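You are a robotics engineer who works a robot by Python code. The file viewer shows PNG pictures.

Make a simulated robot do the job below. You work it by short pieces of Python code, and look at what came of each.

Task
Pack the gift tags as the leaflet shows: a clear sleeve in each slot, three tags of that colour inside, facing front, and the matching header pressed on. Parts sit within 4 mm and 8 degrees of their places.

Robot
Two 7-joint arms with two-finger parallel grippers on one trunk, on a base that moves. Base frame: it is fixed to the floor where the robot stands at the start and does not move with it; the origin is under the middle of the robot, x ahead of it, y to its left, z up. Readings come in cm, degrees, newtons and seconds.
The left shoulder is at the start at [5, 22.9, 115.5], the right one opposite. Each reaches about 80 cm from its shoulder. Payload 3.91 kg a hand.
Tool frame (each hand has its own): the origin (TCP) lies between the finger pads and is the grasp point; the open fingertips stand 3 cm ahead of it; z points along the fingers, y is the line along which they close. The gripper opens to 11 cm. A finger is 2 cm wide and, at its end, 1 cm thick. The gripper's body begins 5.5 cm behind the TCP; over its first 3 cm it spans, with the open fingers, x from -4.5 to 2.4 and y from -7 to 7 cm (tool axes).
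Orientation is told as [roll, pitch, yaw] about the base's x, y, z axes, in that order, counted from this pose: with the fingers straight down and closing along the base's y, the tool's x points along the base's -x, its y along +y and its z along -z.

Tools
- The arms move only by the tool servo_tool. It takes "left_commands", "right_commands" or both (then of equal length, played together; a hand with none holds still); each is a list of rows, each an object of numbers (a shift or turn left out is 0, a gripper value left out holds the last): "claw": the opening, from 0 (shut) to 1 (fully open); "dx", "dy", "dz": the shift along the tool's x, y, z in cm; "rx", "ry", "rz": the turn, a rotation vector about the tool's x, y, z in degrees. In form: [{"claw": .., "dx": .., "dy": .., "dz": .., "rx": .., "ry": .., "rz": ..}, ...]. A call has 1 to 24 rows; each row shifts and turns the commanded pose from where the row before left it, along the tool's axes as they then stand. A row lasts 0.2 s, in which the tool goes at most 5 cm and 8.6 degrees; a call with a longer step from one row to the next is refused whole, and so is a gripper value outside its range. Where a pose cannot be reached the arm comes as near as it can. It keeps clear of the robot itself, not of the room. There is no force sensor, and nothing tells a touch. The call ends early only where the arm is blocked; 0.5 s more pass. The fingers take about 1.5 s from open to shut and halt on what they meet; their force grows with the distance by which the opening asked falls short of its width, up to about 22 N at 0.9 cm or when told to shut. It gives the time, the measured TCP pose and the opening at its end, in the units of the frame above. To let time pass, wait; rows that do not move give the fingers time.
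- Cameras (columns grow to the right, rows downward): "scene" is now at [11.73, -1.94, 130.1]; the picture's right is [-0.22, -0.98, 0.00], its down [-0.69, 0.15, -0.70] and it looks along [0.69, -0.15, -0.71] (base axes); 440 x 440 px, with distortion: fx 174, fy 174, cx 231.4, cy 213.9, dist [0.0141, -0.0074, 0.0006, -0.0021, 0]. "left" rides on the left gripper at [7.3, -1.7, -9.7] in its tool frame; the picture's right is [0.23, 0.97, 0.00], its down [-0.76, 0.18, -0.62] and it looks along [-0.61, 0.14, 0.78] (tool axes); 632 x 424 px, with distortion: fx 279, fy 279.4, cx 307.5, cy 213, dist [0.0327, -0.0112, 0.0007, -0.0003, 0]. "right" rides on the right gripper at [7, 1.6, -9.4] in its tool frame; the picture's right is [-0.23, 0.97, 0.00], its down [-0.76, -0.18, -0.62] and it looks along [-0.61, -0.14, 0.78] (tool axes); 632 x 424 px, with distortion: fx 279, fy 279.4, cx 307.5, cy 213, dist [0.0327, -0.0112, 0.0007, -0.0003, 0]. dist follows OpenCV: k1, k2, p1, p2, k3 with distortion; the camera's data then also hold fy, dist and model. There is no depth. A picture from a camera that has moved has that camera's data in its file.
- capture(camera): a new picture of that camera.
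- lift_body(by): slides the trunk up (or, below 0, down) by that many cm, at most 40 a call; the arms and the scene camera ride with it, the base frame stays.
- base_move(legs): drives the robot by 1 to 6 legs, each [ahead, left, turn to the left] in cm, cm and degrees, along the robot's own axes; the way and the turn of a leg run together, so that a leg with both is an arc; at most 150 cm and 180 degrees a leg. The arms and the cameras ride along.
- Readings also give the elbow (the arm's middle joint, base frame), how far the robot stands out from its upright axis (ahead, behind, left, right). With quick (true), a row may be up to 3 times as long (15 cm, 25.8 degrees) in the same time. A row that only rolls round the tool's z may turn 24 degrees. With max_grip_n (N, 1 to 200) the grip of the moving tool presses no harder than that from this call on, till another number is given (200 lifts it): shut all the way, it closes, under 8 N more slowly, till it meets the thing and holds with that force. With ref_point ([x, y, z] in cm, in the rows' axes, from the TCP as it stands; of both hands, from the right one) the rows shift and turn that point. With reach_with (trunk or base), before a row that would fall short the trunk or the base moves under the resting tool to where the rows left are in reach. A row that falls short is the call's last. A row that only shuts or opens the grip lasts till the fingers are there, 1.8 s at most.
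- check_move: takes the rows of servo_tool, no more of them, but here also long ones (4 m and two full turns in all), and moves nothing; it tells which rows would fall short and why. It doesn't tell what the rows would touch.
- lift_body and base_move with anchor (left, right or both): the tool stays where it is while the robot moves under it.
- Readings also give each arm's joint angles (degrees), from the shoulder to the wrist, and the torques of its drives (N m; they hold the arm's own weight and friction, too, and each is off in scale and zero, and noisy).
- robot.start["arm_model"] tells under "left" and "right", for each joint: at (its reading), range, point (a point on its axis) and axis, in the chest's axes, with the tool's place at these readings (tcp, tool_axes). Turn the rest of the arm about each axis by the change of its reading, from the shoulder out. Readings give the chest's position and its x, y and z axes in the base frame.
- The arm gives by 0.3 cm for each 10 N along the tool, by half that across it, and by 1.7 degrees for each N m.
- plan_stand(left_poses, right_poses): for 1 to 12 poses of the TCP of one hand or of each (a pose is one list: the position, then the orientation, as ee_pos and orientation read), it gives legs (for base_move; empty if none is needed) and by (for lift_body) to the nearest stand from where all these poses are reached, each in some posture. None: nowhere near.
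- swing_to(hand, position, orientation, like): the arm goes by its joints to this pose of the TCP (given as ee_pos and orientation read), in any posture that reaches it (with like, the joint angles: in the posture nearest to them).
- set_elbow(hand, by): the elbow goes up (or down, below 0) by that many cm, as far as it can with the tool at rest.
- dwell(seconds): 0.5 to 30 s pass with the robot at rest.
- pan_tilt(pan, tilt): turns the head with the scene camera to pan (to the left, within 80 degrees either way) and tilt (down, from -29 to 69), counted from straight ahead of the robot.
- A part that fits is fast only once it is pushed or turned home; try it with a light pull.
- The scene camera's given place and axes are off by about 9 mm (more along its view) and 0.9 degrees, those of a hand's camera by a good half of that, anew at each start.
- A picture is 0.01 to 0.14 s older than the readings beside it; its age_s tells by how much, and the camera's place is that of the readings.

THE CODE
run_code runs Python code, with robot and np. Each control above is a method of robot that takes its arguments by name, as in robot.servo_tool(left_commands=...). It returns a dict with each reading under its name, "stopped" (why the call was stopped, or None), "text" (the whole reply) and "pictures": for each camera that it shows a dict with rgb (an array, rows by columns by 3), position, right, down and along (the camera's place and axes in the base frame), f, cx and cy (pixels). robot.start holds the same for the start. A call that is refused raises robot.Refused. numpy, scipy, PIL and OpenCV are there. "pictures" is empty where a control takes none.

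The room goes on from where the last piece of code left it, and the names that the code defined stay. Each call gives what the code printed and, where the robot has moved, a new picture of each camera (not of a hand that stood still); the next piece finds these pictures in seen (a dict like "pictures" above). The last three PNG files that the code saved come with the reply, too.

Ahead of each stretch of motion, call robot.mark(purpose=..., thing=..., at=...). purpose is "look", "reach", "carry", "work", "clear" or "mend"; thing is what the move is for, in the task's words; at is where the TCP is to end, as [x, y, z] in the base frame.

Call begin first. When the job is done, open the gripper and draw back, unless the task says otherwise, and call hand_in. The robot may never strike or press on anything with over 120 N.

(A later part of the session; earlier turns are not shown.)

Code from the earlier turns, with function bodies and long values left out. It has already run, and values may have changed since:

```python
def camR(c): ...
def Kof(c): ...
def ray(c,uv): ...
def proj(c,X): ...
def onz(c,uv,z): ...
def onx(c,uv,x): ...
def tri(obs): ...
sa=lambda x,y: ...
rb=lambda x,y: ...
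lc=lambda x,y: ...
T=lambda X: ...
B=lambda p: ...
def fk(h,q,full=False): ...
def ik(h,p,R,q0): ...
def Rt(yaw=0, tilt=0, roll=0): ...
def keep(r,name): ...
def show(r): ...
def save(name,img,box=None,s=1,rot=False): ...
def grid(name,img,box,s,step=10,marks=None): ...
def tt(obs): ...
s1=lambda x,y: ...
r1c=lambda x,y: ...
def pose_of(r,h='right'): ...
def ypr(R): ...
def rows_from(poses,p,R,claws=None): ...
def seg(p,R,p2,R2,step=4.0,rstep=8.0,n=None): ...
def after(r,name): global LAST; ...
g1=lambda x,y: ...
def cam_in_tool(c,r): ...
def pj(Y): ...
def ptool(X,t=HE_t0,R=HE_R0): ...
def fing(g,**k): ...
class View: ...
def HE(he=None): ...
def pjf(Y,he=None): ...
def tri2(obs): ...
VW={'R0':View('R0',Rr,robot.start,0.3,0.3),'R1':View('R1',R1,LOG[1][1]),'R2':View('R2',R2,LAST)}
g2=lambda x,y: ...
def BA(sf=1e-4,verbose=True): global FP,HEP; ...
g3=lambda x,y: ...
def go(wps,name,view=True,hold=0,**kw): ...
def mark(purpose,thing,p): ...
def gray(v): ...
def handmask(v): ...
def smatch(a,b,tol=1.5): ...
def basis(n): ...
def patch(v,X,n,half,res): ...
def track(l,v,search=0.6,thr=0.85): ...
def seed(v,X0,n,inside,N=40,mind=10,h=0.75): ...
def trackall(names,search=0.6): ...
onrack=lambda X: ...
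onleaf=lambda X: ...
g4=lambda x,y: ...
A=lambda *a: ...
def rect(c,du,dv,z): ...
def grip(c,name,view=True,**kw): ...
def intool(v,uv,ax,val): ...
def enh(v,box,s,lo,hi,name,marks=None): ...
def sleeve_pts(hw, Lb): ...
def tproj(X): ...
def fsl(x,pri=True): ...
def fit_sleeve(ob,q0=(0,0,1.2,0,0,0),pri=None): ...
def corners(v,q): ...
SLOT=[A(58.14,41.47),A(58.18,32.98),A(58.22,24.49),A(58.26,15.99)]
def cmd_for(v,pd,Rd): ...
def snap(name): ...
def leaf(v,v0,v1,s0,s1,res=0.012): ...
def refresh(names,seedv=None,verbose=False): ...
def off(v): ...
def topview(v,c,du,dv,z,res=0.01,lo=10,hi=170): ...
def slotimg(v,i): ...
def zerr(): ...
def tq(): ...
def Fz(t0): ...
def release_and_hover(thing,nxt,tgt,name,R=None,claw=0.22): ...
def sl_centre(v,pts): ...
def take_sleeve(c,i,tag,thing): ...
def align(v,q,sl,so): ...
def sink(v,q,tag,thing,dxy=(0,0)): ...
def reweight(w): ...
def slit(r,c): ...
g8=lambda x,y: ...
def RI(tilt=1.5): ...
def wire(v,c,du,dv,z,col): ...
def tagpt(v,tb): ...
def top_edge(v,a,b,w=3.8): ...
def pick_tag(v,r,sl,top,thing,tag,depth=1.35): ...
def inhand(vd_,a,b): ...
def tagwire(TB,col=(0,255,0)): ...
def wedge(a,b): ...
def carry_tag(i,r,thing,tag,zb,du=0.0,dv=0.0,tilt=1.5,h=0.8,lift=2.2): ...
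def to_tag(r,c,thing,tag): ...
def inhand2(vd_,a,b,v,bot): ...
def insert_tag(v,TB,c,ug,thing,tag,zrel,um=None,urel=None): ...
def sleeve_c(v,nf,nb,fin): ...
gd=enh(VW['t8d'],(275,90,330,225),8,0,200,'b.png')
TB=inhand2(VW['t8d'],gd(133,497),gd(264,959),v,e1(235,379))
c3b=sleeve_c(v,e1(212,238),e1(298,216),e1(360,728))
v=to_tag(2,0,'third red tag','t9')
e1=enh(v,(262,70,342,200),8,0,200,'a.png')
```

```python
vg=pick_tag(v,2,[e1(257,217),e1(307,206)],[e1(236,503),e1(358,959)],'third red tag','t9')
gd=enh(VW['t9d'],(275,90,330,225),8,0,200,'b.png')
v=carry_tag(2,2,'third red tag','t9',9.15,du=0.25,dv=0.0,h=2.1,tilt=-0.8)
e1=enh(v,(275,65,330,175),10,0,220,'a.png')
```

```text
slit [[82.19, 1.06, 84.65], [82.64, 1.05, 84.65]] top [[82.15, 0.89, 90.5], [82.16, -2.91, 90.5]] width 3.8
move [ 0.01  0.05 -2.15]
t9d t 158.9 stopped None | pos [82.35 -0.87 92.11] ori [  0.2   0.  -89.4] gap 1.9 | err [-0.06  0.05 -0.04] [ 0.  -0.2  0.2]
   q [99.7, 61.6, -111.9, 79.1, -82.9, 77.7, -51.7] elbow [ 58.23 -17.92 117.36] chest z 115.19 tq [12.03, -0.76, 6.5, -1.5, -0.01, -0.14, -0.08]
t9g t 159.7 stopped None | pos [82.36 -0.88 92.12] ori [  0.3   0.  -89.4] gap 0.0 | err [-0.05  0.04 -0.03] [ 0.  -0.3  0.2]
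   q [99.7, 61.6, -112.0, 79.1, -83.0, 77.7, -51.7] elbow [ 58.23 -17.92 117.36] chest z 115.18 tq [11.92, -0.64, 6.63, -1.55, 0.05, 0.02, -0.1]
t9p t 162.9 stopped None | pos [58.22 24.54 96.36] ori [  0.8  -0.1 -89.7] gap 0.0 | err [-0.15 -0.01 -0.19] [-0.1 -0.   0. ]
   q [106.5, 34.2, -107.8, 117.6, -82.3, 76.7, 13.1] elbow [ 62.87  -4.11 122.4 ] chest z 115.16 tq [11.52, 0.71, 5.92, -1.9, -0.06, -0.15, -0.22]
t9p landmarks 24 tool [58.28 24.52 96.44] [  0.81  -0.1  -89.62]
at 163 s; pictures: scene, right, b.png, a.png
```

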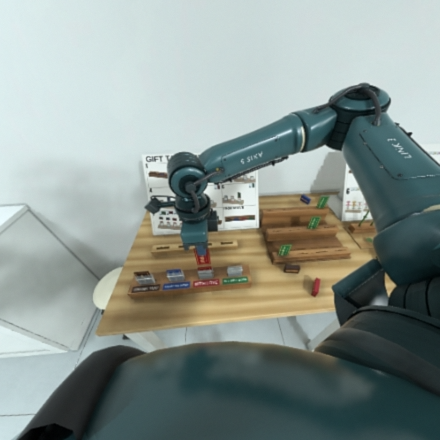

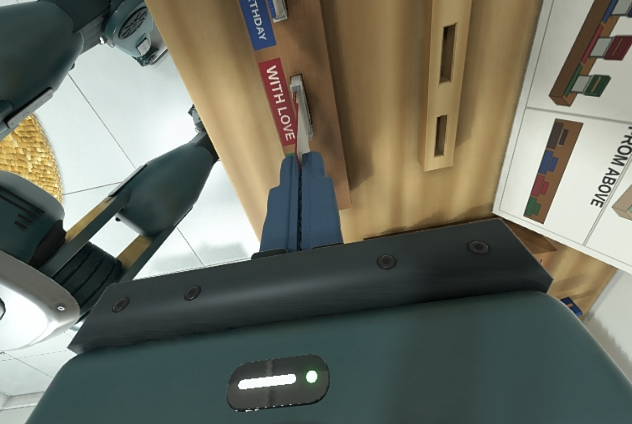

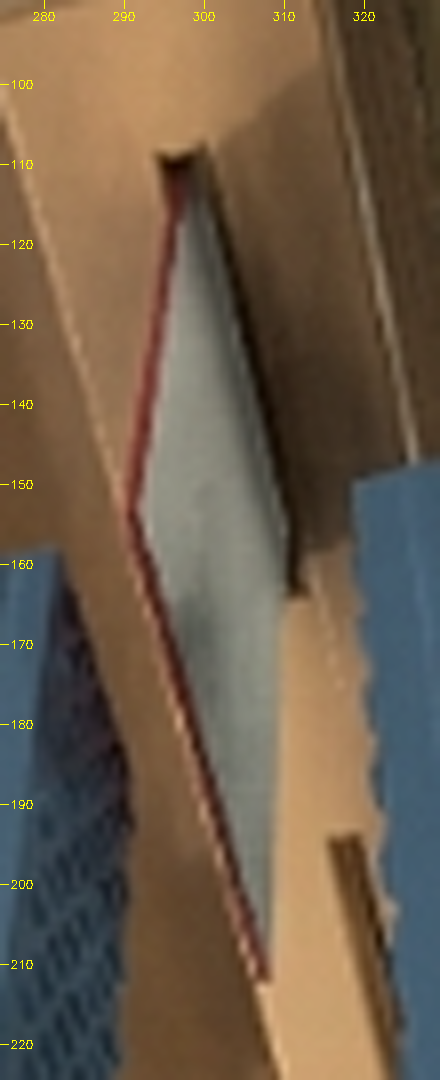

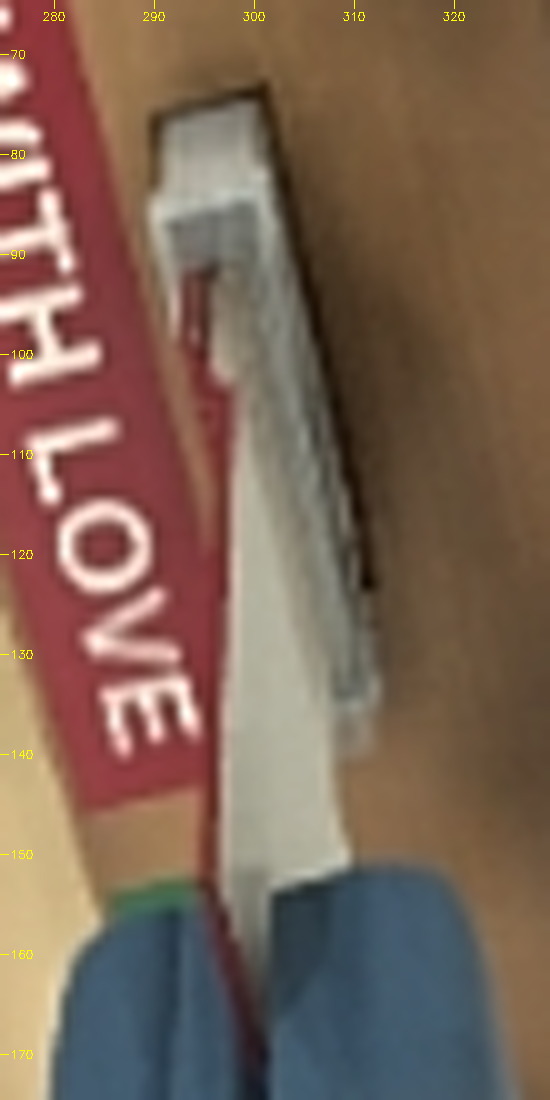

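```python
TB=inhand2(VW['t9d'],gd(130,512),gd(264,984),v,e1(229,386))
c3b=sleeve_c(v,e1(169,222),e1(256,199),e1(350,698));print(c3b,'second',v.on(e1(212,350),2,86.6).round(2))
v,ok=insert_tag(v,TB,A(58.29,24.56),58.44,'third red tag','t9',89.9,um=58.53,urel=58.46)
e1=enh(v,(275,80,330,200),9,0,220,'a.png')
```

```text
in hand: near [ 1.82 -0.24  1.54] far [-1.92 -0.26  1.54]
bottom by top [1.81 0.   8.99] by picture [ 1.82 -0.03  8.99]
bead inner [[57.95, 26.61, 84.05], [58.65, 26.62, 84.05], [58.51, 22.54, 84.05]]
[58.31380115 24.57649538] second [58.25 26.34 86.6 ]
correction [ 0.09  0.05 -1.92]
t9q t 164.0 stopped None | pos [58.44 24.48 94.44] ori [  0.7  -0.1 -89.6] gap 0.0 | err [-0.03 -0.12 -0.19] [-0.1  0.1  0.1]
   q [104.3, 33.9, -109.2, 117.2, -85.0, 75.0, 13.3] elbow [ 63.21  -4.06 121.02] chest z 115.16 tq [11.63, 0.03, 6.01, -1.65, -0.09, -0.11, -0.11]
t9q landmarks 21 tool [58.53 24.55 94.44] [ 7.00e-01 -8.00e-02 -8.96e+01]
residual [-0.16  0.07  0.11] same grip 0.974
t9i t 165.1 stopped None | pos [58.33 24.65 93.51] ori [  0.7  -0.2 -89.5] gap 0.0 | err [-0.   -0.01 -0.23] [-0.2  0.1  0.2]
   q [103.3, 33.6, -109.8, 117.3, -86.4, 74.3, 13.9] elbow [ 63.07  -3.94 120.66] chest z 115.16 tq [11.6, -0.13, 5.92, -1.63, -0.04, -0.19, -0.08]
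t9i landmarks 17 tool [58.34 24.59 93.57] [  0.74  -0.14 -89.54]
entered [58.41 26.38 84.57] F 0.2 z -0.04 same grip 0.967
t9j t 166.3 stopped None | pos [58.4  24.59 89.93] ori [  0.7  -0.1 -89.6] gap 0.0 | err [ 0.02 -0.1  -0.14] [-0.1  0.1  0.1]
   q [100.1, 32.4, -113.4, 116.1, -90.8, 70.4, 14.8] elbow [ 63.4   -3.11 118.8 ] chest z 115.07 tq [12.09, 0.34, 6.23, -1.67, -0.04, -0.12, -0.14]
down F -1.2 z 0.05 same grip 0.962
t9o t 166.9 stopped None | pos [58.4  24.59 89.93] ori [  0.7  -0.1 -89.6] gap 1.52 | err [ 0.02 -0.1  -0.14] [-0.1  0.1  0.1]
   q [100.1, 32.4, -113.4, 116.1, -90.8, 70.4, 14.8] elbow [ 63.4   -3.11 118.8 ] chest z 115.07 tq [12.16, 0.45, 6.34, -1.23, 0.02, -0.1, -0.15]
t9c t 167.6 stopped None | pos [58.41 24.5  91.27] ori [  0.7   0.  -89.6] gap 1.52 | err [ 0.03 -0.19 -0.2 ] [0.  0.1 0.1]
   q [101.6, 32.9, -112.1, 116.6, -88.9, 71.8, 14.3] elbow [ 63.3   -3.44 119.84] chest z 115.07 tq [12.12, -0.27, 6.2, -1.6, 0.09, 0.02, -0.24]
t9c landmarks 14 tool [58.36 24.56 91.28] [ 7.200e-01  4.000e-02 -8.959e+01]
at 168 s; pictures: scene, right, a.png
```

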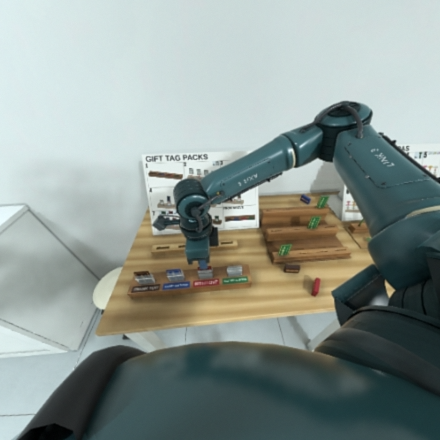

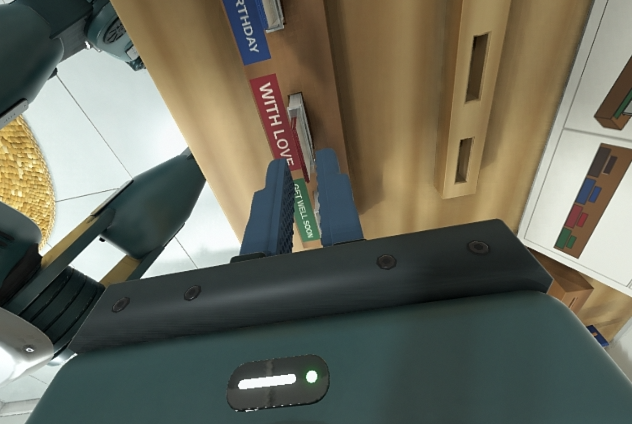

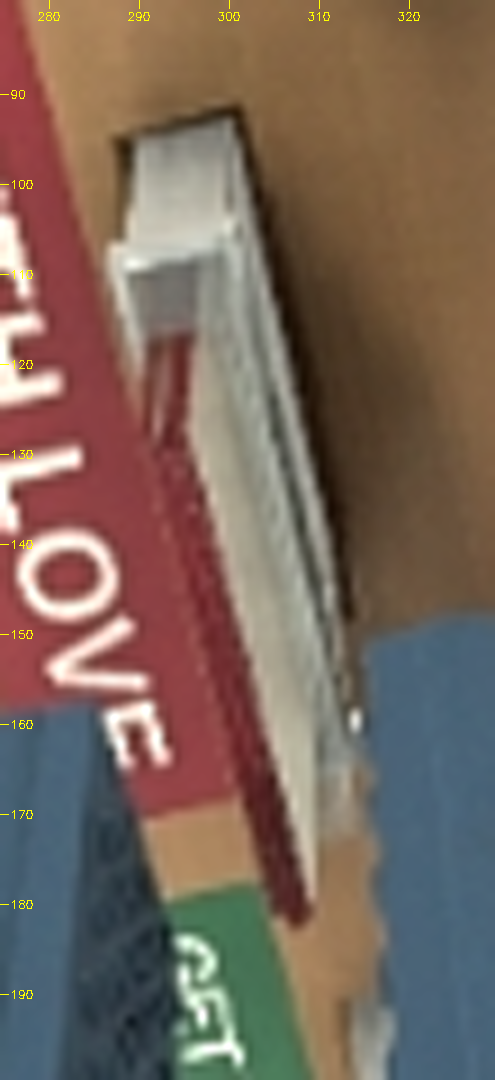

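```python
print('top',[v.on(e1(*u),2,86.6).round(2) for u in [(144,435),(188,432),(274,922),(313,918)]])
ROWU=[64.3,73.4,82.4]
v=to_tag(0,0,'first green tag','t10')
e1=enh(v,(262,70,342,200),8,0,200,'a.png')
```

```text
top [array([58.05, 26.43, 86.6 ]), array([58.33, 26.38, 86.6 ]), array([58.06, 22.72, 86.6 ]), array([58.34, 22.69, 86.6 ])]
t10h t 169.5 stopped None | pos [64.36 -0.99 90.03] ori [  0.2  -0.2 -89.6] gap 1.88 | err [ 0.06 -0.03 -0.07] [-0.2 -0.2  0. ]
   q [105.2, 84.3, -119.5, 124.2, -97.2, 77.3, -27.1] elbow [ 49.28 -26.22 115.88] chest z 115.56 tq [6.58, -1.96, 5.99, -0.49, -0.07, 0.0, -0.09]
[64.38 -0.99 90.02] [  0.21  -0.15 -89.61]
at 170 s; pictures: scene, right, a.png
```

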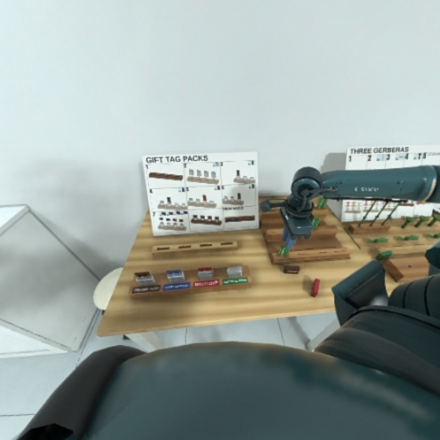

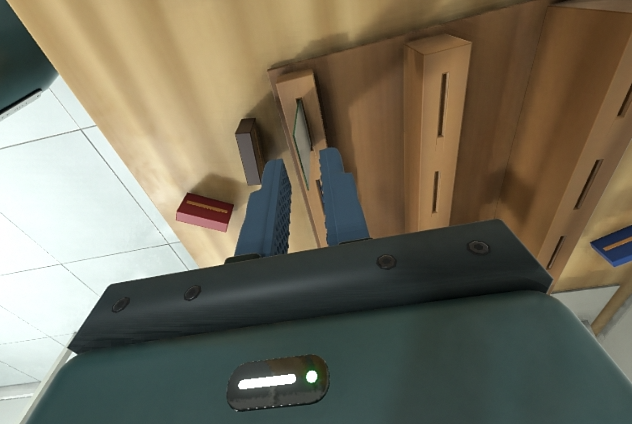

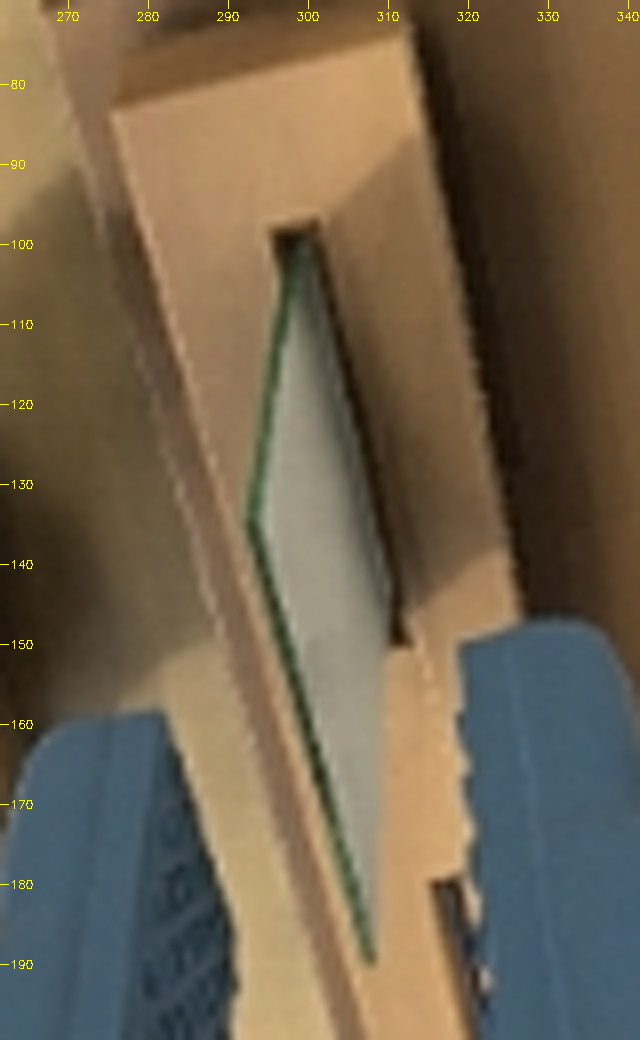

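```python
vg=pick_tag(v,0,[e1(269,228),e1(320,217)],[e1(252,524),e1(371,966)],'first green tag','t10')
gd=enh(VW['t10d'],(275,90,330,225),8,0,200,'b.png')
SLOT[3]=A(58.3,16.05)
v=carry_tag(3,0,'first green tag','t10',9.15,du=0.0,dv=0.0,h=0.9,tilt=2.0)
e1=enh(v,(275,65,330,175),10,0,220,'a.png')
```

```text
slit [[64.25, 1.01, 80.45], [64.71, 1.0, 80.45]] top [[64.19, 0.82, 86.3], [64.2, -2.88, 86.3]] width 3.7
move [ 0.12 -0.04 -2.07]
t10d t 170.3 stopped None | pos [64.49 -1.1  87.94] ori [  0.2  -0.3 -89.6] gap 1.88 | err [ 0.07 -0.1  -0.09] [-0.3 -0.2  0. ]
   q [102.4, 83.3, -120.7, 123.0, -99.3, 74.0, -26.8] elbow [ 50.04 -25.91 115.41] chest z 115.56 tq [7.02, -0.61, 5.48, -0.17, -0.01, -0.1, -0.1]
t10g t 171.1 stopped None | pos [64.48 -1.1  87.94] ori [  0.2  -0.3 -89.6] gap 0.0 | err [ 0.06 -0.1  -0.09] [-0.3 -0.2  0. ]
   q [102.4, 83.4, -120.7, 123.0, -99.3, 74.0, -26.8] elbow [ 50.04 -25.91 115.41] chest z 115.56 tq [6.87, -1.39, 6.16, -0.26, 0.0, -0.06, -0.12]
t10p t 173.7 stopped None | pos [58.57 16.   95.15] ori [ -2.   -0.2 -89.6] gap 0.0 | err [-0.05 -0.05 -0.19] [-0.21 -0.    0.1 ]
   q [107.8, 51.2, -112.2, 127.1, -84.0, 76.9, 5.4] elbow [ 60.5  -13.24 120.81] chest z 115.14 tq [10.63, -0.04, 5.98, -1.21, 0.0, -0.09, -0.26]
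t10p landmarks 13 tool [58.57 16.07 95.18] [ -1.99  -0.18 -89.6 ]
at 174 s; pictures: scene, right, b.png, a.png
```

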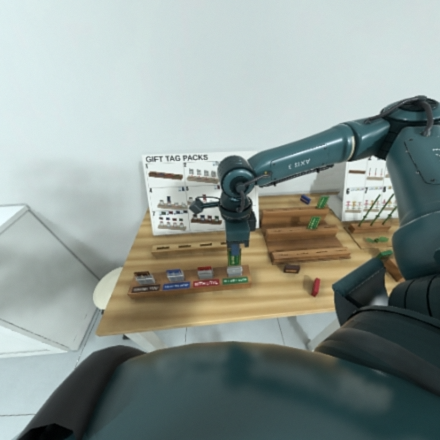

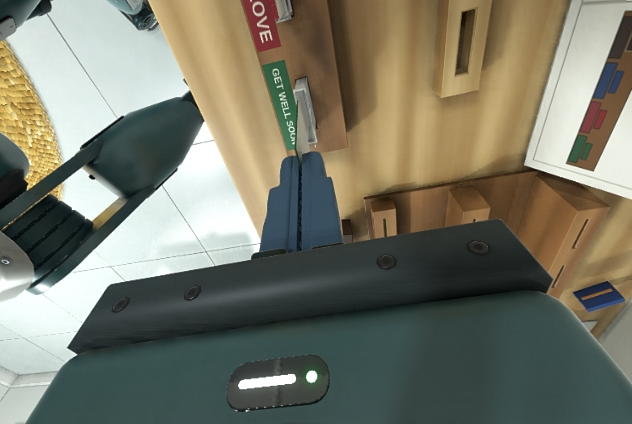

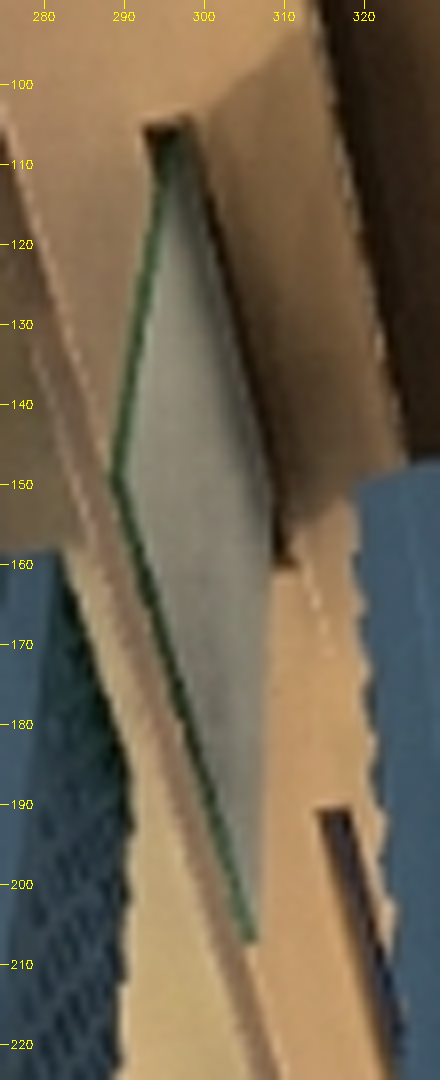

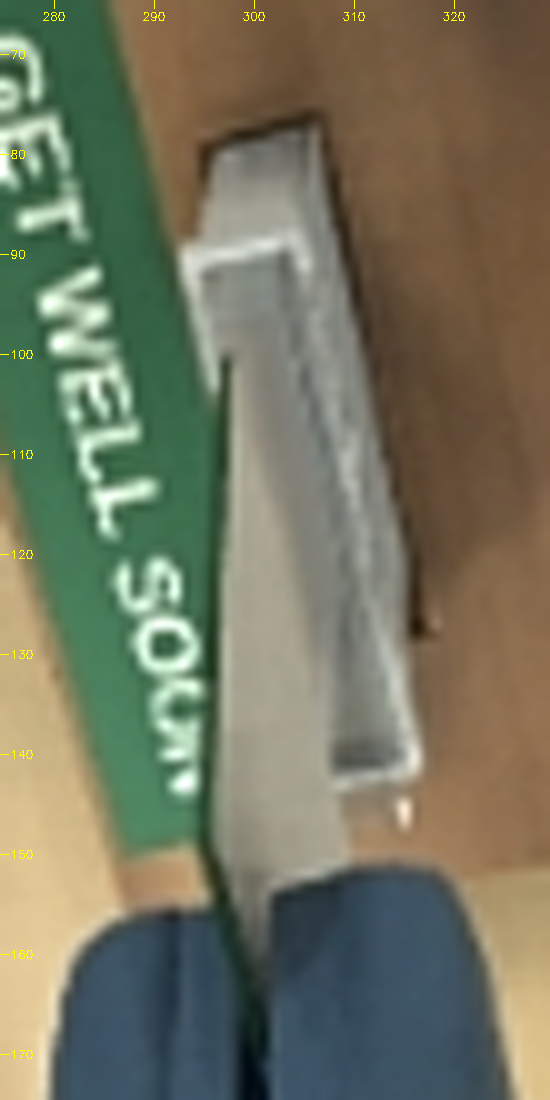

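```python
TB=inhand2(VW['t10d'],gd(116,473),gd(251,944),v,e1(226,352))
c4=sleeve_c(v,e1(199,271),e1(291,249),e1(370,772));print(c4)
v,ok=insert_tag(v,TB,c4,c4[0],'first green tag','t10',88.6,urel=c4[0]-0.05)
e1=enh(v,(275,80,330,200),9,0,220,'a.png')
```

```text
in hand: near [ 2.01 -0.29  1.72] far [-1.68 -0.3   1.72]
bottom by top [2.06 0.   9.17] by picture [ 2.   -0.01  9.17]
bead inner [[57.93, 18.07, 84.05], [58.64, 18.07, 84.05], [58.36, 13.93, 84.05]]
[58.29613617 16.00115149]
correction [ 0.02 -0.23 -0.52]
t10q t 174.6 stopped None | pos [58.76 15.77 94.63] ori [ -2.   -0.2 -89.6] gap 0.0 | err [ 0.12 -0.05 -0.2 ] [-0.21 -0.    0.1 ]
   q [107.1, 51.8, -112.7, 127.0, -85.0, 76.5, 4.9] elbow [ 60.28 -13.35 120.22] chest z 115.14 tq [9.74, -0.01, 5.81, -1.28, -0.09, -0.17, -0.09]
t10q landmarks 14 tool [58.78 15.78 94.63] [ -1.99  -0.2  -89.6 ]
residual [-0.14  0.09  0.09] same grip 0.995
t10i t 175.6 stopped None | pos [58.55 15.8  93.61] ori [ -2.   -0.2 -89.6] gap 0.0 | err [ 0.02 -0.09 -0.3 ] [-0.21 -0.    0.1 ]
   q [106.0, 51.5, -113.2, 127.2, -86.4, 75.6, 5.6] elbow [ 60.41 -13.2  120.12] chest z 115.14 tq [10.17, -1.02, 5.58, -1.36, 0.03, -0.09, -0.1]
t10i landmarks 13 tool [58.55 15.8  93.72] [ -1.98  -0.16 -89.61]
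entered [58.21 17.8  84.56] F -0.4 z -0.11 same grip 0.995
t10j t 177.1 stopped None | pos [58.48 15.96 88.6 ] ori [ -2.   -0.2 -89.6] gap 0.0 | err [-0.08  0.   -0.19] [-0.21 -0.    0.1 ]
   q [99.2, 49.8, -116.3, 125.2, -94.4, 70.8, 7.1] elbow [ 61.25 -12.19 117.64] chest z 115.14 tq [10.27, 0.08, 5.88, -0.39, -0.04, -0.11, -0.12]
down F -1.3 z 0.01 same grip 0.973
t10o t 177.6 stopped None | pos [58.48 15.95 88.6 ] ori [ -2.   -0.2 -89.6] gap 1.5 | err [-0.09 -0.01 -0.19] [-0.21 -0.    0.1 ]
   q [99.1, 49.8, -116.3, 125.3, -94.4, 70.8, 7.1] elbow [ 61.25 -12.19 117.64] chest z 115.14 tq [10.33, -0.16, 6.06, -0.89, 0.02, -0.06, -0.15]
t10c t 178.6 stopped None | pos [58.66 15.84 91.15] ori [ -1.9  -0.2 -89.7] gap 1.5 | err [ 0.1  -0.11 -0.34] [-0.21 -0.1   0.  ]
   q [103.1, 50.7, -115.6, 126.5, -90.4, 72.7, 6.4] elbow [ 60.8  -12.76 119.22] chest z 115.35 tq [10.55, -0.49, 5.91, -0.88, 0.08, -0.06, -0.24]
t10c landmarks 12 tool [58.55 15.81 91.27] [ -1.93  -0.19 -89.67]
at 179 s; pictures: scene, right, a.png
```

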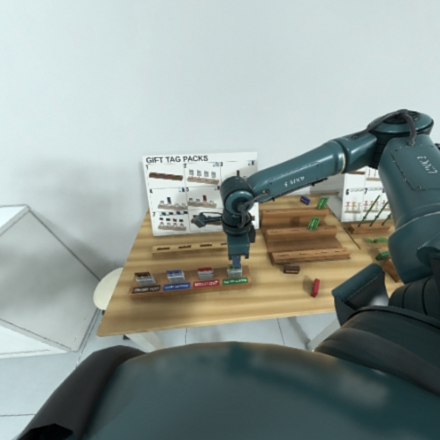

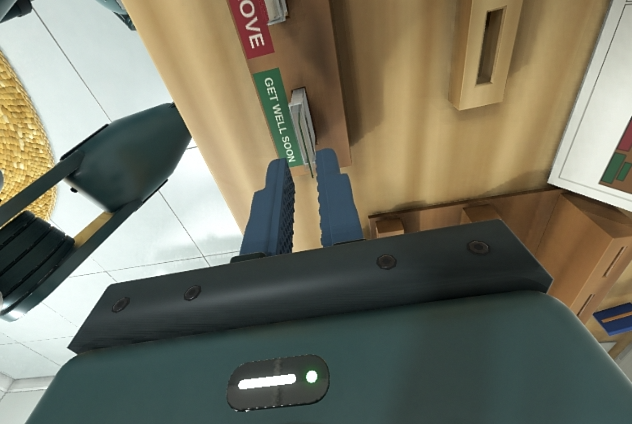

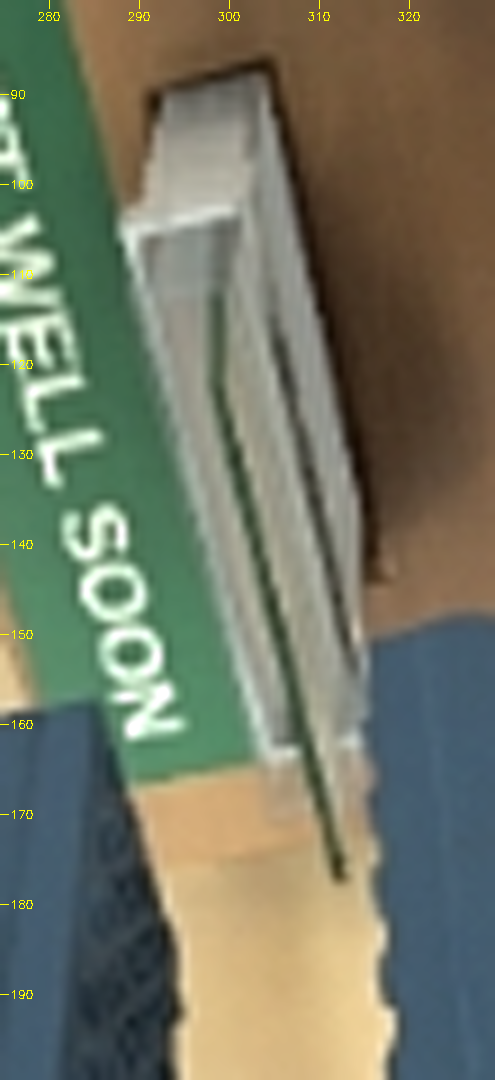

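```python
print('top',[v.on(e1(*u),2,86.6).round(2) for u in [(216,380),(341,884)]],sleeve_c(v,e1(139,238),e1(237,215),e1(285,744)))
v=to_tag(1,2,'second green tag','t11')
e1=enh(v,(262,70,342,200),8,0,200,'a.png')
```

```text
bead inner [[57.92, 18.07, 84.05], [58.63, 18.08, 84.05], [58.05, 13.99, 84.05]]
top [array([58.56, 17.91, 86.6 ]), array([58.57, 14.17, 86.6 ])] [58.28817019 16.03011766]
t11h t 180.9 stopped None | pos [ 73.51 -14.61  92.17] ori [ -0.    0.1 -89.7] gap 1.9 | err [-0.03  0.04 -0.03] [ 0.1  0.  -0.1]
   q [103.5, 90.2, -110.9, 96.8, -90.8, 82.5, -60.8] elbow [ 46.98 -27.81 114.93] chest z 115.34 tq [7.14, -1.84, 7.33, -0.9, -0.04, -0.02, -0.1]
[ 73.54 -14.6   92.16] [  0.     0.14 -89.67]
at 181 s; pictures: scene, right, a.png
```

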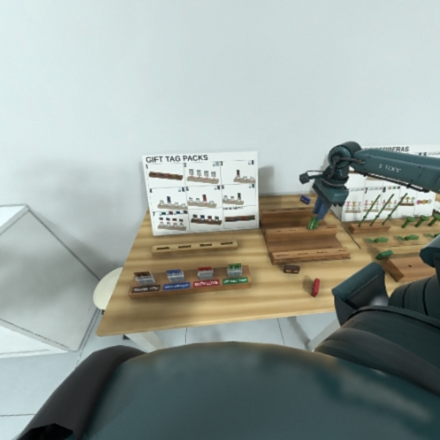

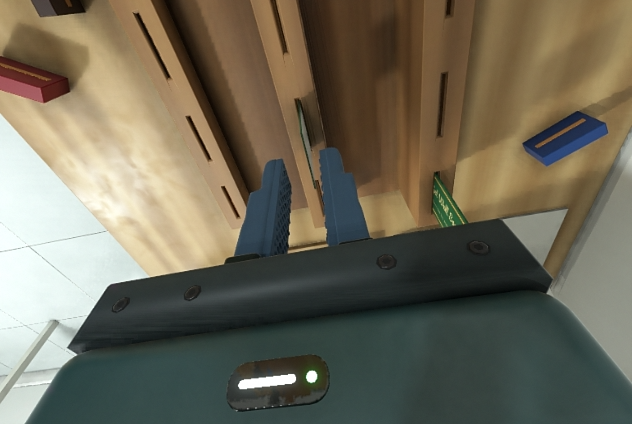

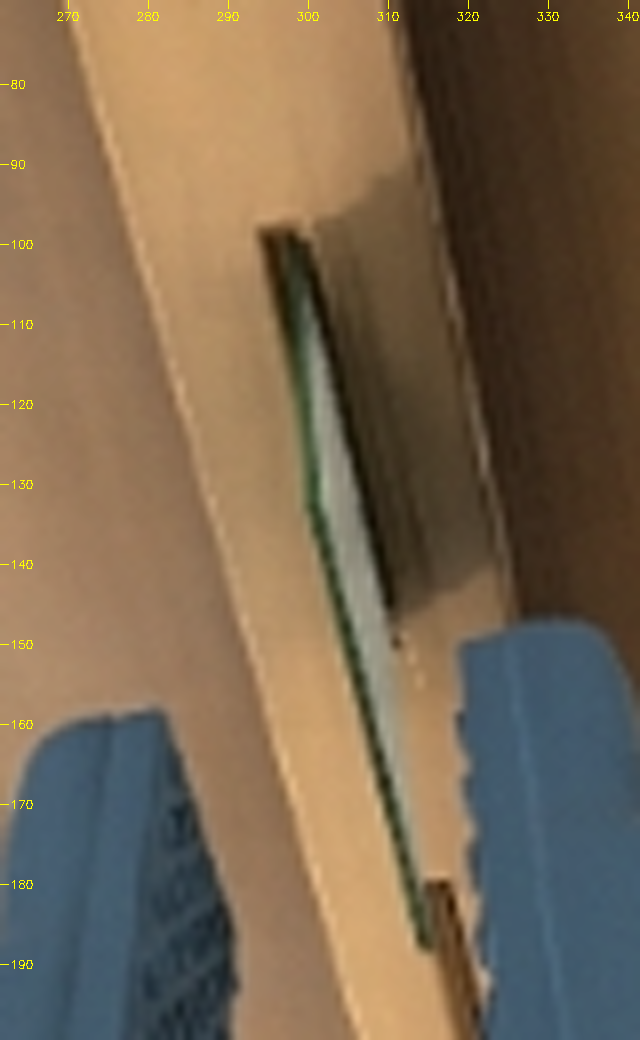

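```python
vg=pick_tag(v,1,[e1(256,228),e1(305,222)],[e1(313,502),e1(426,951)],'second green tag','t11')
gd=enh(VW['t11d'],(275,90,330,225),8,0,200,'b.png')
v=carry_tag(3,1,'second green tag','t11',9.15,du=-0.12,dv=0.0,h=2.1,tilt=1.8)
e1=enh(v,(275,65,330,175),10,0,220,'a.png')
```

```text
slit [[73.26, -12.54, 82.55], [73.7, -12.59, 82.55]] top [[73.77, -12.74, 88.4], [73.79, -16.46, 88.4]] width 3.72
move [-0.04  0.   -2.11]
t11d t 181.8 stopped None | pos [ 73.39 -14.89  89.89] ori [  0.    0.  -89.7] gap 1.9 | err [-0.11 -0.24 -0.2 ] [ 0.   0.  -0.1]
   q [100.9, 89.8, -112.3, 96.3, -91.2, 78.6, -60.8] elbow [ 46.81 -27.41 114.86] chest z 115.34 tq [6.26, -2.14, 6.53, -1.71, 0.05, -0.18, -0.16]
t11g t 182.5 stopped None | pos [ 73.41 -14.89  89.9 ] ori [  0.1   0.  -89.7] gap 0.0 | err [-0.09 -0.24 -0.19] [ 0.  -0.1 -0.1]
   q [100.9, 89.8, -112.3, 96.3, -91.2, 78.6, -60.7] elbow [ 46.81 -27.41 114.86] chest z 115.34 tq [6.97, -1.57, 6.64, -0.85, 0.07, -0.12, -0.17]
t11p t 185.7 stopped None | pos [58.4  16.01 96.59] ori [ -1.4   0.1 -89.6] gap 0.0 | err [-0.07 -0.04  0.04] [ 0.09 -0.4   0.1 ]
   q [103.1, 52.9, -104.2, 127.9, -84.6, 82.0, 6.3] elbow [ 60.11 -13.57 119.24] chest z 115.2 tq [9.96, 0.23, 6.11, -1.71, 0.08, -0.13, -0.19]
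t11p landmarks 12 tool [58.36 15.96 96.55] [-1.440e+00  7.000e-02 -8.967e+01]
at 186 s; pictures: scene, right, b.png, a.png
```

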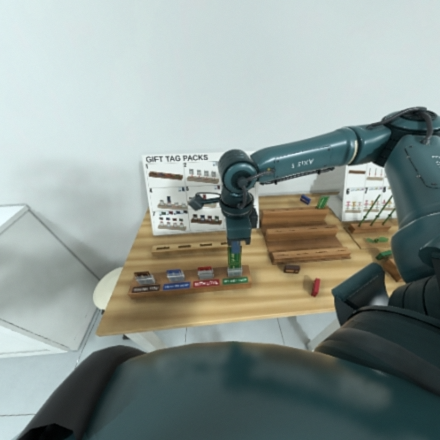

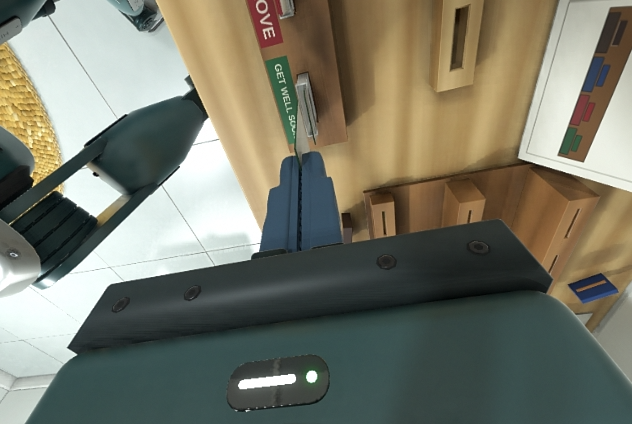

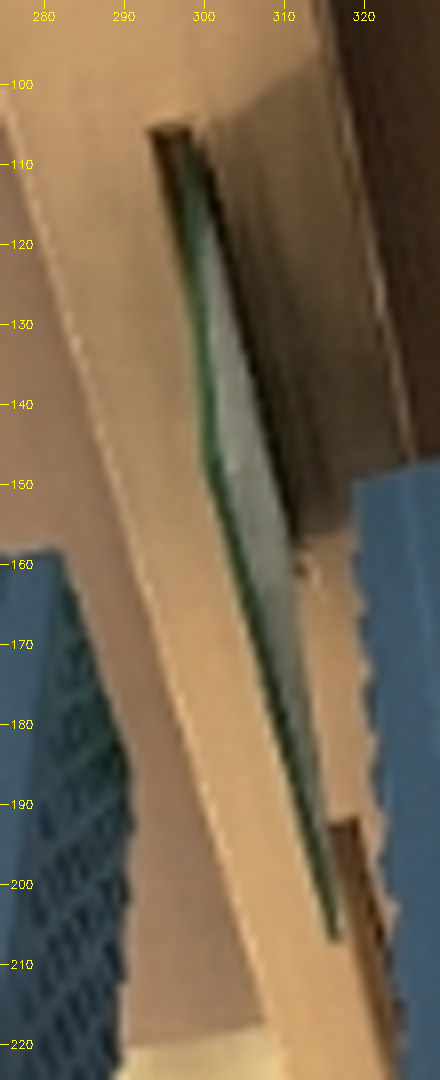

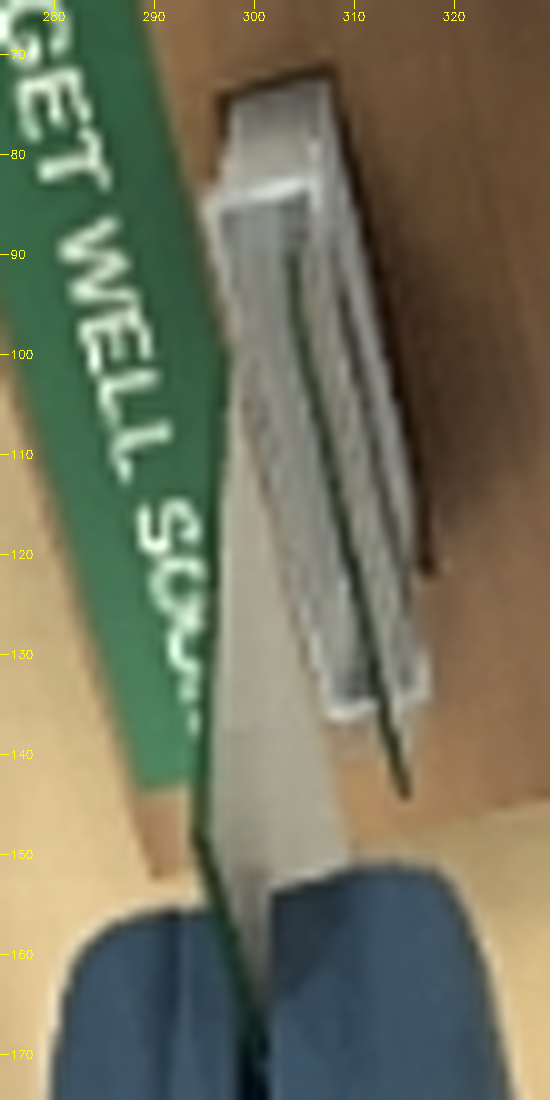

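```python
TB=inhand2(VW['t11d'],gd(210,465),gd(335,941),v,e1(223,353))
c4b=sleeve_c(v,e1(221,215),e1(308,192),e1(355,702));print(c4b,'first',v.on(e1(406,800),2,86.6).round(2))
v,ok=insert_tag(v,TB,A(58.29,16.02),58.2,'second green tag','t11',89.9,um=58.18,urel=58.17)
e1=enh(v,(275,80,330,200),9,0,220,'a.png')
```

```text
in hand: near [1.95 0.29 1.67] far [-1.75  0.29  1.67]
bottom by top [1.96 0.   9.12] by picture [ 2.01 -0.03  9.12]
bead inner [[57.94, 18.02, 84.05], [58.64, 18.04, 84.05], [58.13, 13.93, 84.05]]
[58.30199168 15.98370773] first [58.6  14.12 86.6 ]
correction [ 0.01 -0.17 -1.84]
t11q t 186.7 stopped None | pos [58.28 15.78 94.57] ori [ -1.6   0.1 -89.8] gap 0.0 | err [-0.2  -0.1  -0.13] [ 0.09 -0.2  -0.1 ]
   q [100.7, 53.3, -105.6, 128.0, -87.7, 80.3, 6.2] elbow [ 60.11 -13.62 118.42] chest z 115.2 tq [9.75, -0.86, 5.44, -1.0, -0.05, -0.13, -0.08]
t11q landmarks 13 tool [58.42 15.72 94.57] [ -1.59   0.09 -89.81]
residual [0.07 0.16 0.09] same grip 0.989
t11i t 187.7 stopped None | pos [58.49 15.83 93.66] ori [ -1.6   0.1 -89.7] gap 0.0 | err [-0.04 -0.19 -0.13] [ 0.09 -0.2  -0.  ]
   q [99.6, 53.0, -106.2, 127.7, -89.1, 79.4, 6.4] elbow [ 60.54 -13.9  118.18] chest z 115.2 tq [10.43, -0.17, 5.77, -0.94, -0.02, -0.18, -0.09]
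t11i landmarks 13 tool [58.48 15.84 93.7 ] [ -1.6    0.12 -89.73]
entered [58.19 17.84 84.59] F -1.9 z 0.0 same grip 0.994
t11j t 188.9 stopped None | pos [58.36 15.8  89.77] ori [ -1.5   0.1 -89.9] gap 0.0 | err [-0.15 -0.26 -0.22] [ 0.09 -0.3  -0.2 ]
   q [96.0, 51.8, -110.4, 126.6, -94.9, 74.9, 7.3] elbow [ 60.78 -12.9  116.69] chest z 115.18 tq [9.8, -0.27, 5.86, -0.79, -0.09, -0.15, -0.14]
down F -0.9 z -0.09 same grip 0.928
t11o t 189.5 stopped None | pos [58.36 15.8  89.76] ori [ -1.5   0.1 -89.9] gap 1.5 | err [-0.15 -0.26 -0.23] [ 0.09 -0.3  -0.2 ]
   q [96.0, 51.8, -110.4, 126.6, -95.0, 74.9, 7.3] elbow [ 60.78 -12.9  116.69] chest z 115.18 tq [9.84, 0.07, 5.74, -0.69, 0.02, -0.17, -0.23]
t11c t 190.4 stopped None | pos [58.5  15.93 91.21] ori [ -1.5   0.1 -89.8] gap 1.5 | err [-0.02 -0.13 -0.18] [ 0.09 -0.3  -0.1 ]
   q [97.5, 52.4, -109.2, 127.0, -92.8, 76.4, 6.8] elbow [ 60.93 -13.17 117.12] chest z 115.18 tq [10.48, -0.27, 6.05, -0.92, 0.04, -0.12, -0.1]
t11c landmarks 13 tool [58.46 15.81 91.2 ] [ -1.52   0.11 -89.8 ]
at 190 s; pictures: scene, right, a.png
```

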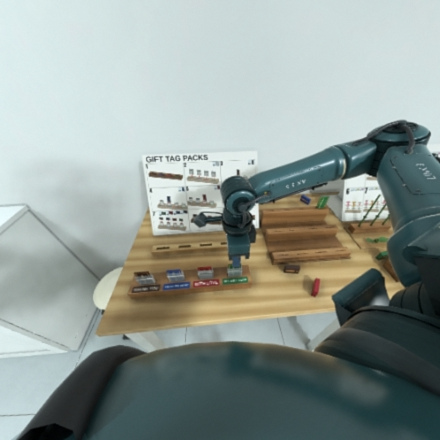

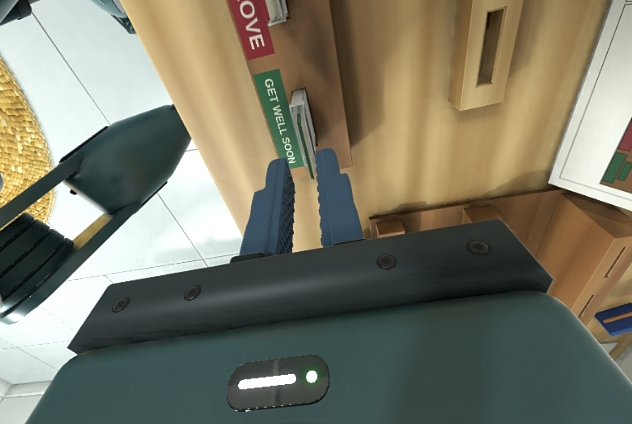

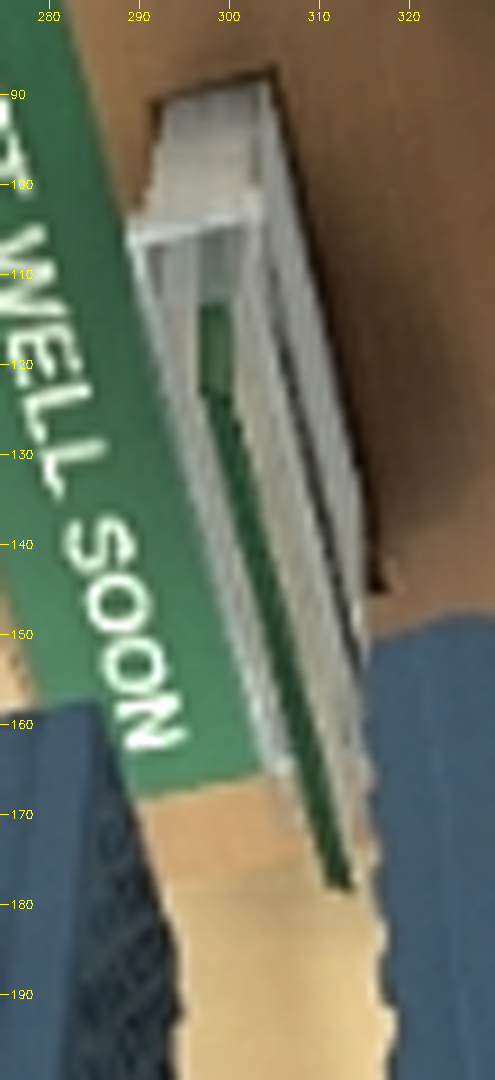

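```python
print('top',[v.on(e1(*u),2,86.6).round(2) for u in [(200,395),(232,398),(326,890),(353,889)]])
print('gerbera leaflet',VW['t5h'].on((388,190),2,78).round(1),VW['t5h'].on((588,152),2,78).round(1),VW['t8h'].on((491,184),2,78).round(1))
v=to_tag(2,3,'third green tag','t12')
e1=enh(v,(262,70,342,200),8,0,200,'a.png')
```

```text
top [array([58.39, 17.89, 86.6 ]), array([58.58, 17.83, 86.6 ]), array([58.4 , 14.21, 86.6 ]), array([58.59, 14.18, 86.6 ])]
gerbera leaflet [ 80.7 -32.3  78. ] [ 99.8 -32.2  78. ] [ 80.6 -32.   78. ]
t12h t 193.3 stopped None | pos [ 82.55 -21.61  94.36] ori [  0.1   0.  -89.3] gap 1.87 | err [-0.07 -0.11  0.06] [ 0.  -0.1  0.3]
   q [101.5, 76.7, -110.2, 62.6, -83.5, 83.2, -82.7] elbow [ 52.79 -23.69 116.55] chest z 115.36 tq [8.68, -1.64, 6.11, -1.48, -0.09, -0.07, -0.1]
[ 82.54 -21.59  94.31] [ 9.00e-02  2.00e-02 -8.93e+01]
at 193 s; pictures: scene, right, a.png
```

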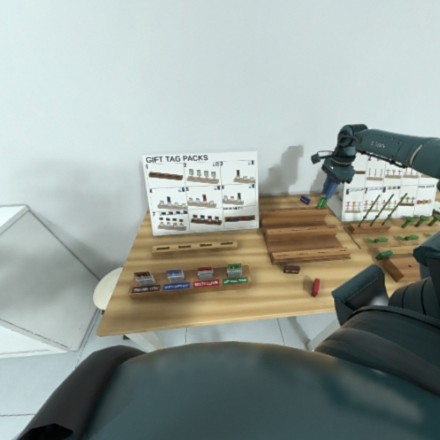

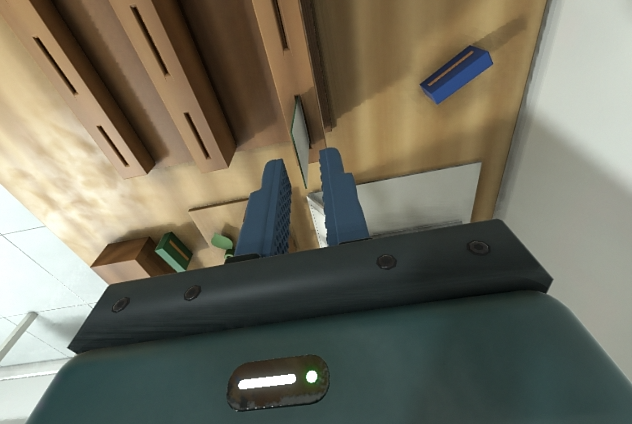

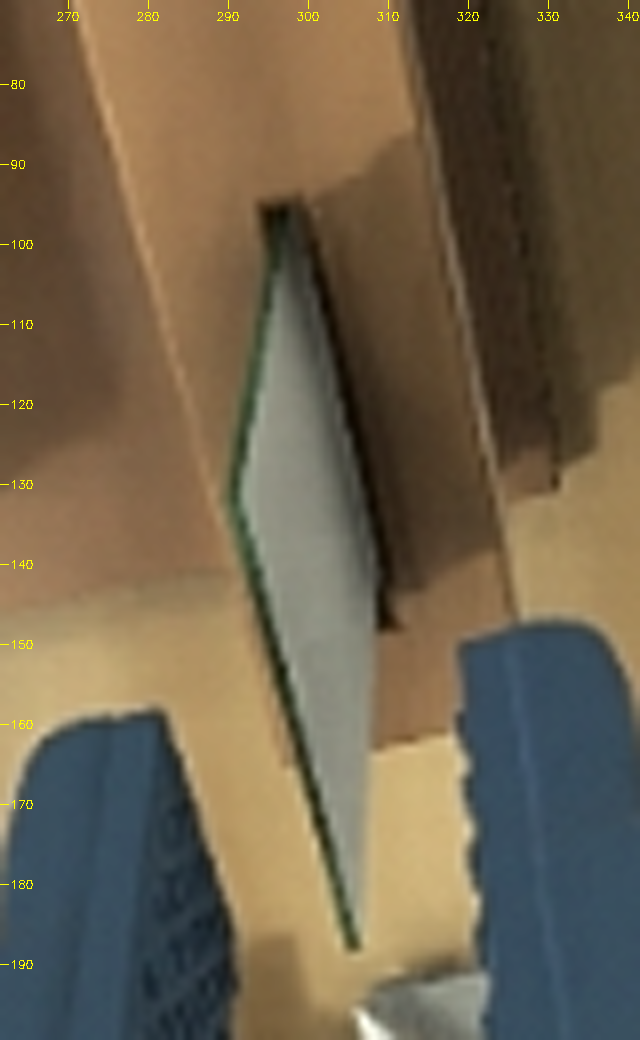

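```python
vg=pick_tag(v,2,[e1(255,203),e1(305,193)],[e1(233,497),e1(353,951)],'third green tag','t12')
gd=enh(VW['t12d'],(275,90,330,225),8,0,200,'b.png')
v=carry_tag(3,2,'third green tag','t12',9.15,du=-0.12,dv=0.05,h=2.1,tilt=1.5)
e1=enh(v,(275,65,330,175),10,0,220,'a.png')
```

```text
slit [[82.31, -19.36, 84.65], [82.75, -19.37, 84.65]] top [[82.24, -19.59, 90.5], [82.25, -23.36, 90.5]] width 3.76
move [ 0.01  0.11 -2.16]
t12d t 194.0 stopped None | pos [ 82.64 -21.36  92.05] ori [  0.1  -0.1 -89.4] gap 1.87 | err [ 0.02  0.02 -0.09] [-0.1 -0.1  0.2]
   q [98.3, 76.1, -110.6, 62.0, -82.3, 79.8, -82.8] elbow [ 53.15 -23.53 115.87] chest z 115.36 tq [9.59, -1.25, 5.61, -1.81, 0.05, -0.11, -0.14]
t12g t 194.8 stopped None | pos [ 82.62 -21.36  92.05] ori [  0.   -0.1 -89.4] gap 0.0 | err [-0.    0.03 -0.09] [-0.1 -0.   0.2]
   q [98.3, 76.1, -110.6, 62.0, -82.3, 79.8, -82.8] elbow [ 53.15 -23.53 115.87] chest z 115.36 tq [9.3, -1.53, 5.94, -2.51, 0.01, -0.13, -0.13]
t12p t 198.4 stopped None | pos [58.32 16.21 96.28] ori [ -1.3   0.1 -89.3] gap 0.0 | err [-0.1   0.11 -0.27] [ 0.09 -0.2   0.4 ]
   q [104.9, 52.3, -106.2, 128.0, -84.2, 81.0, 6.2] elbow [ 60.38 -13.54 119.81] chest z 115.15 tq [10.16, -0.03, 6.13, -1.87, -0.01, -0.06, -0.14]
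t12p landmarks 13 tool [58.33 16.09 96.34] [-1.290e+00  4.000e-02 -8.936e+01]
at 198 s; pictures: scene, right, b.png, a.png
```

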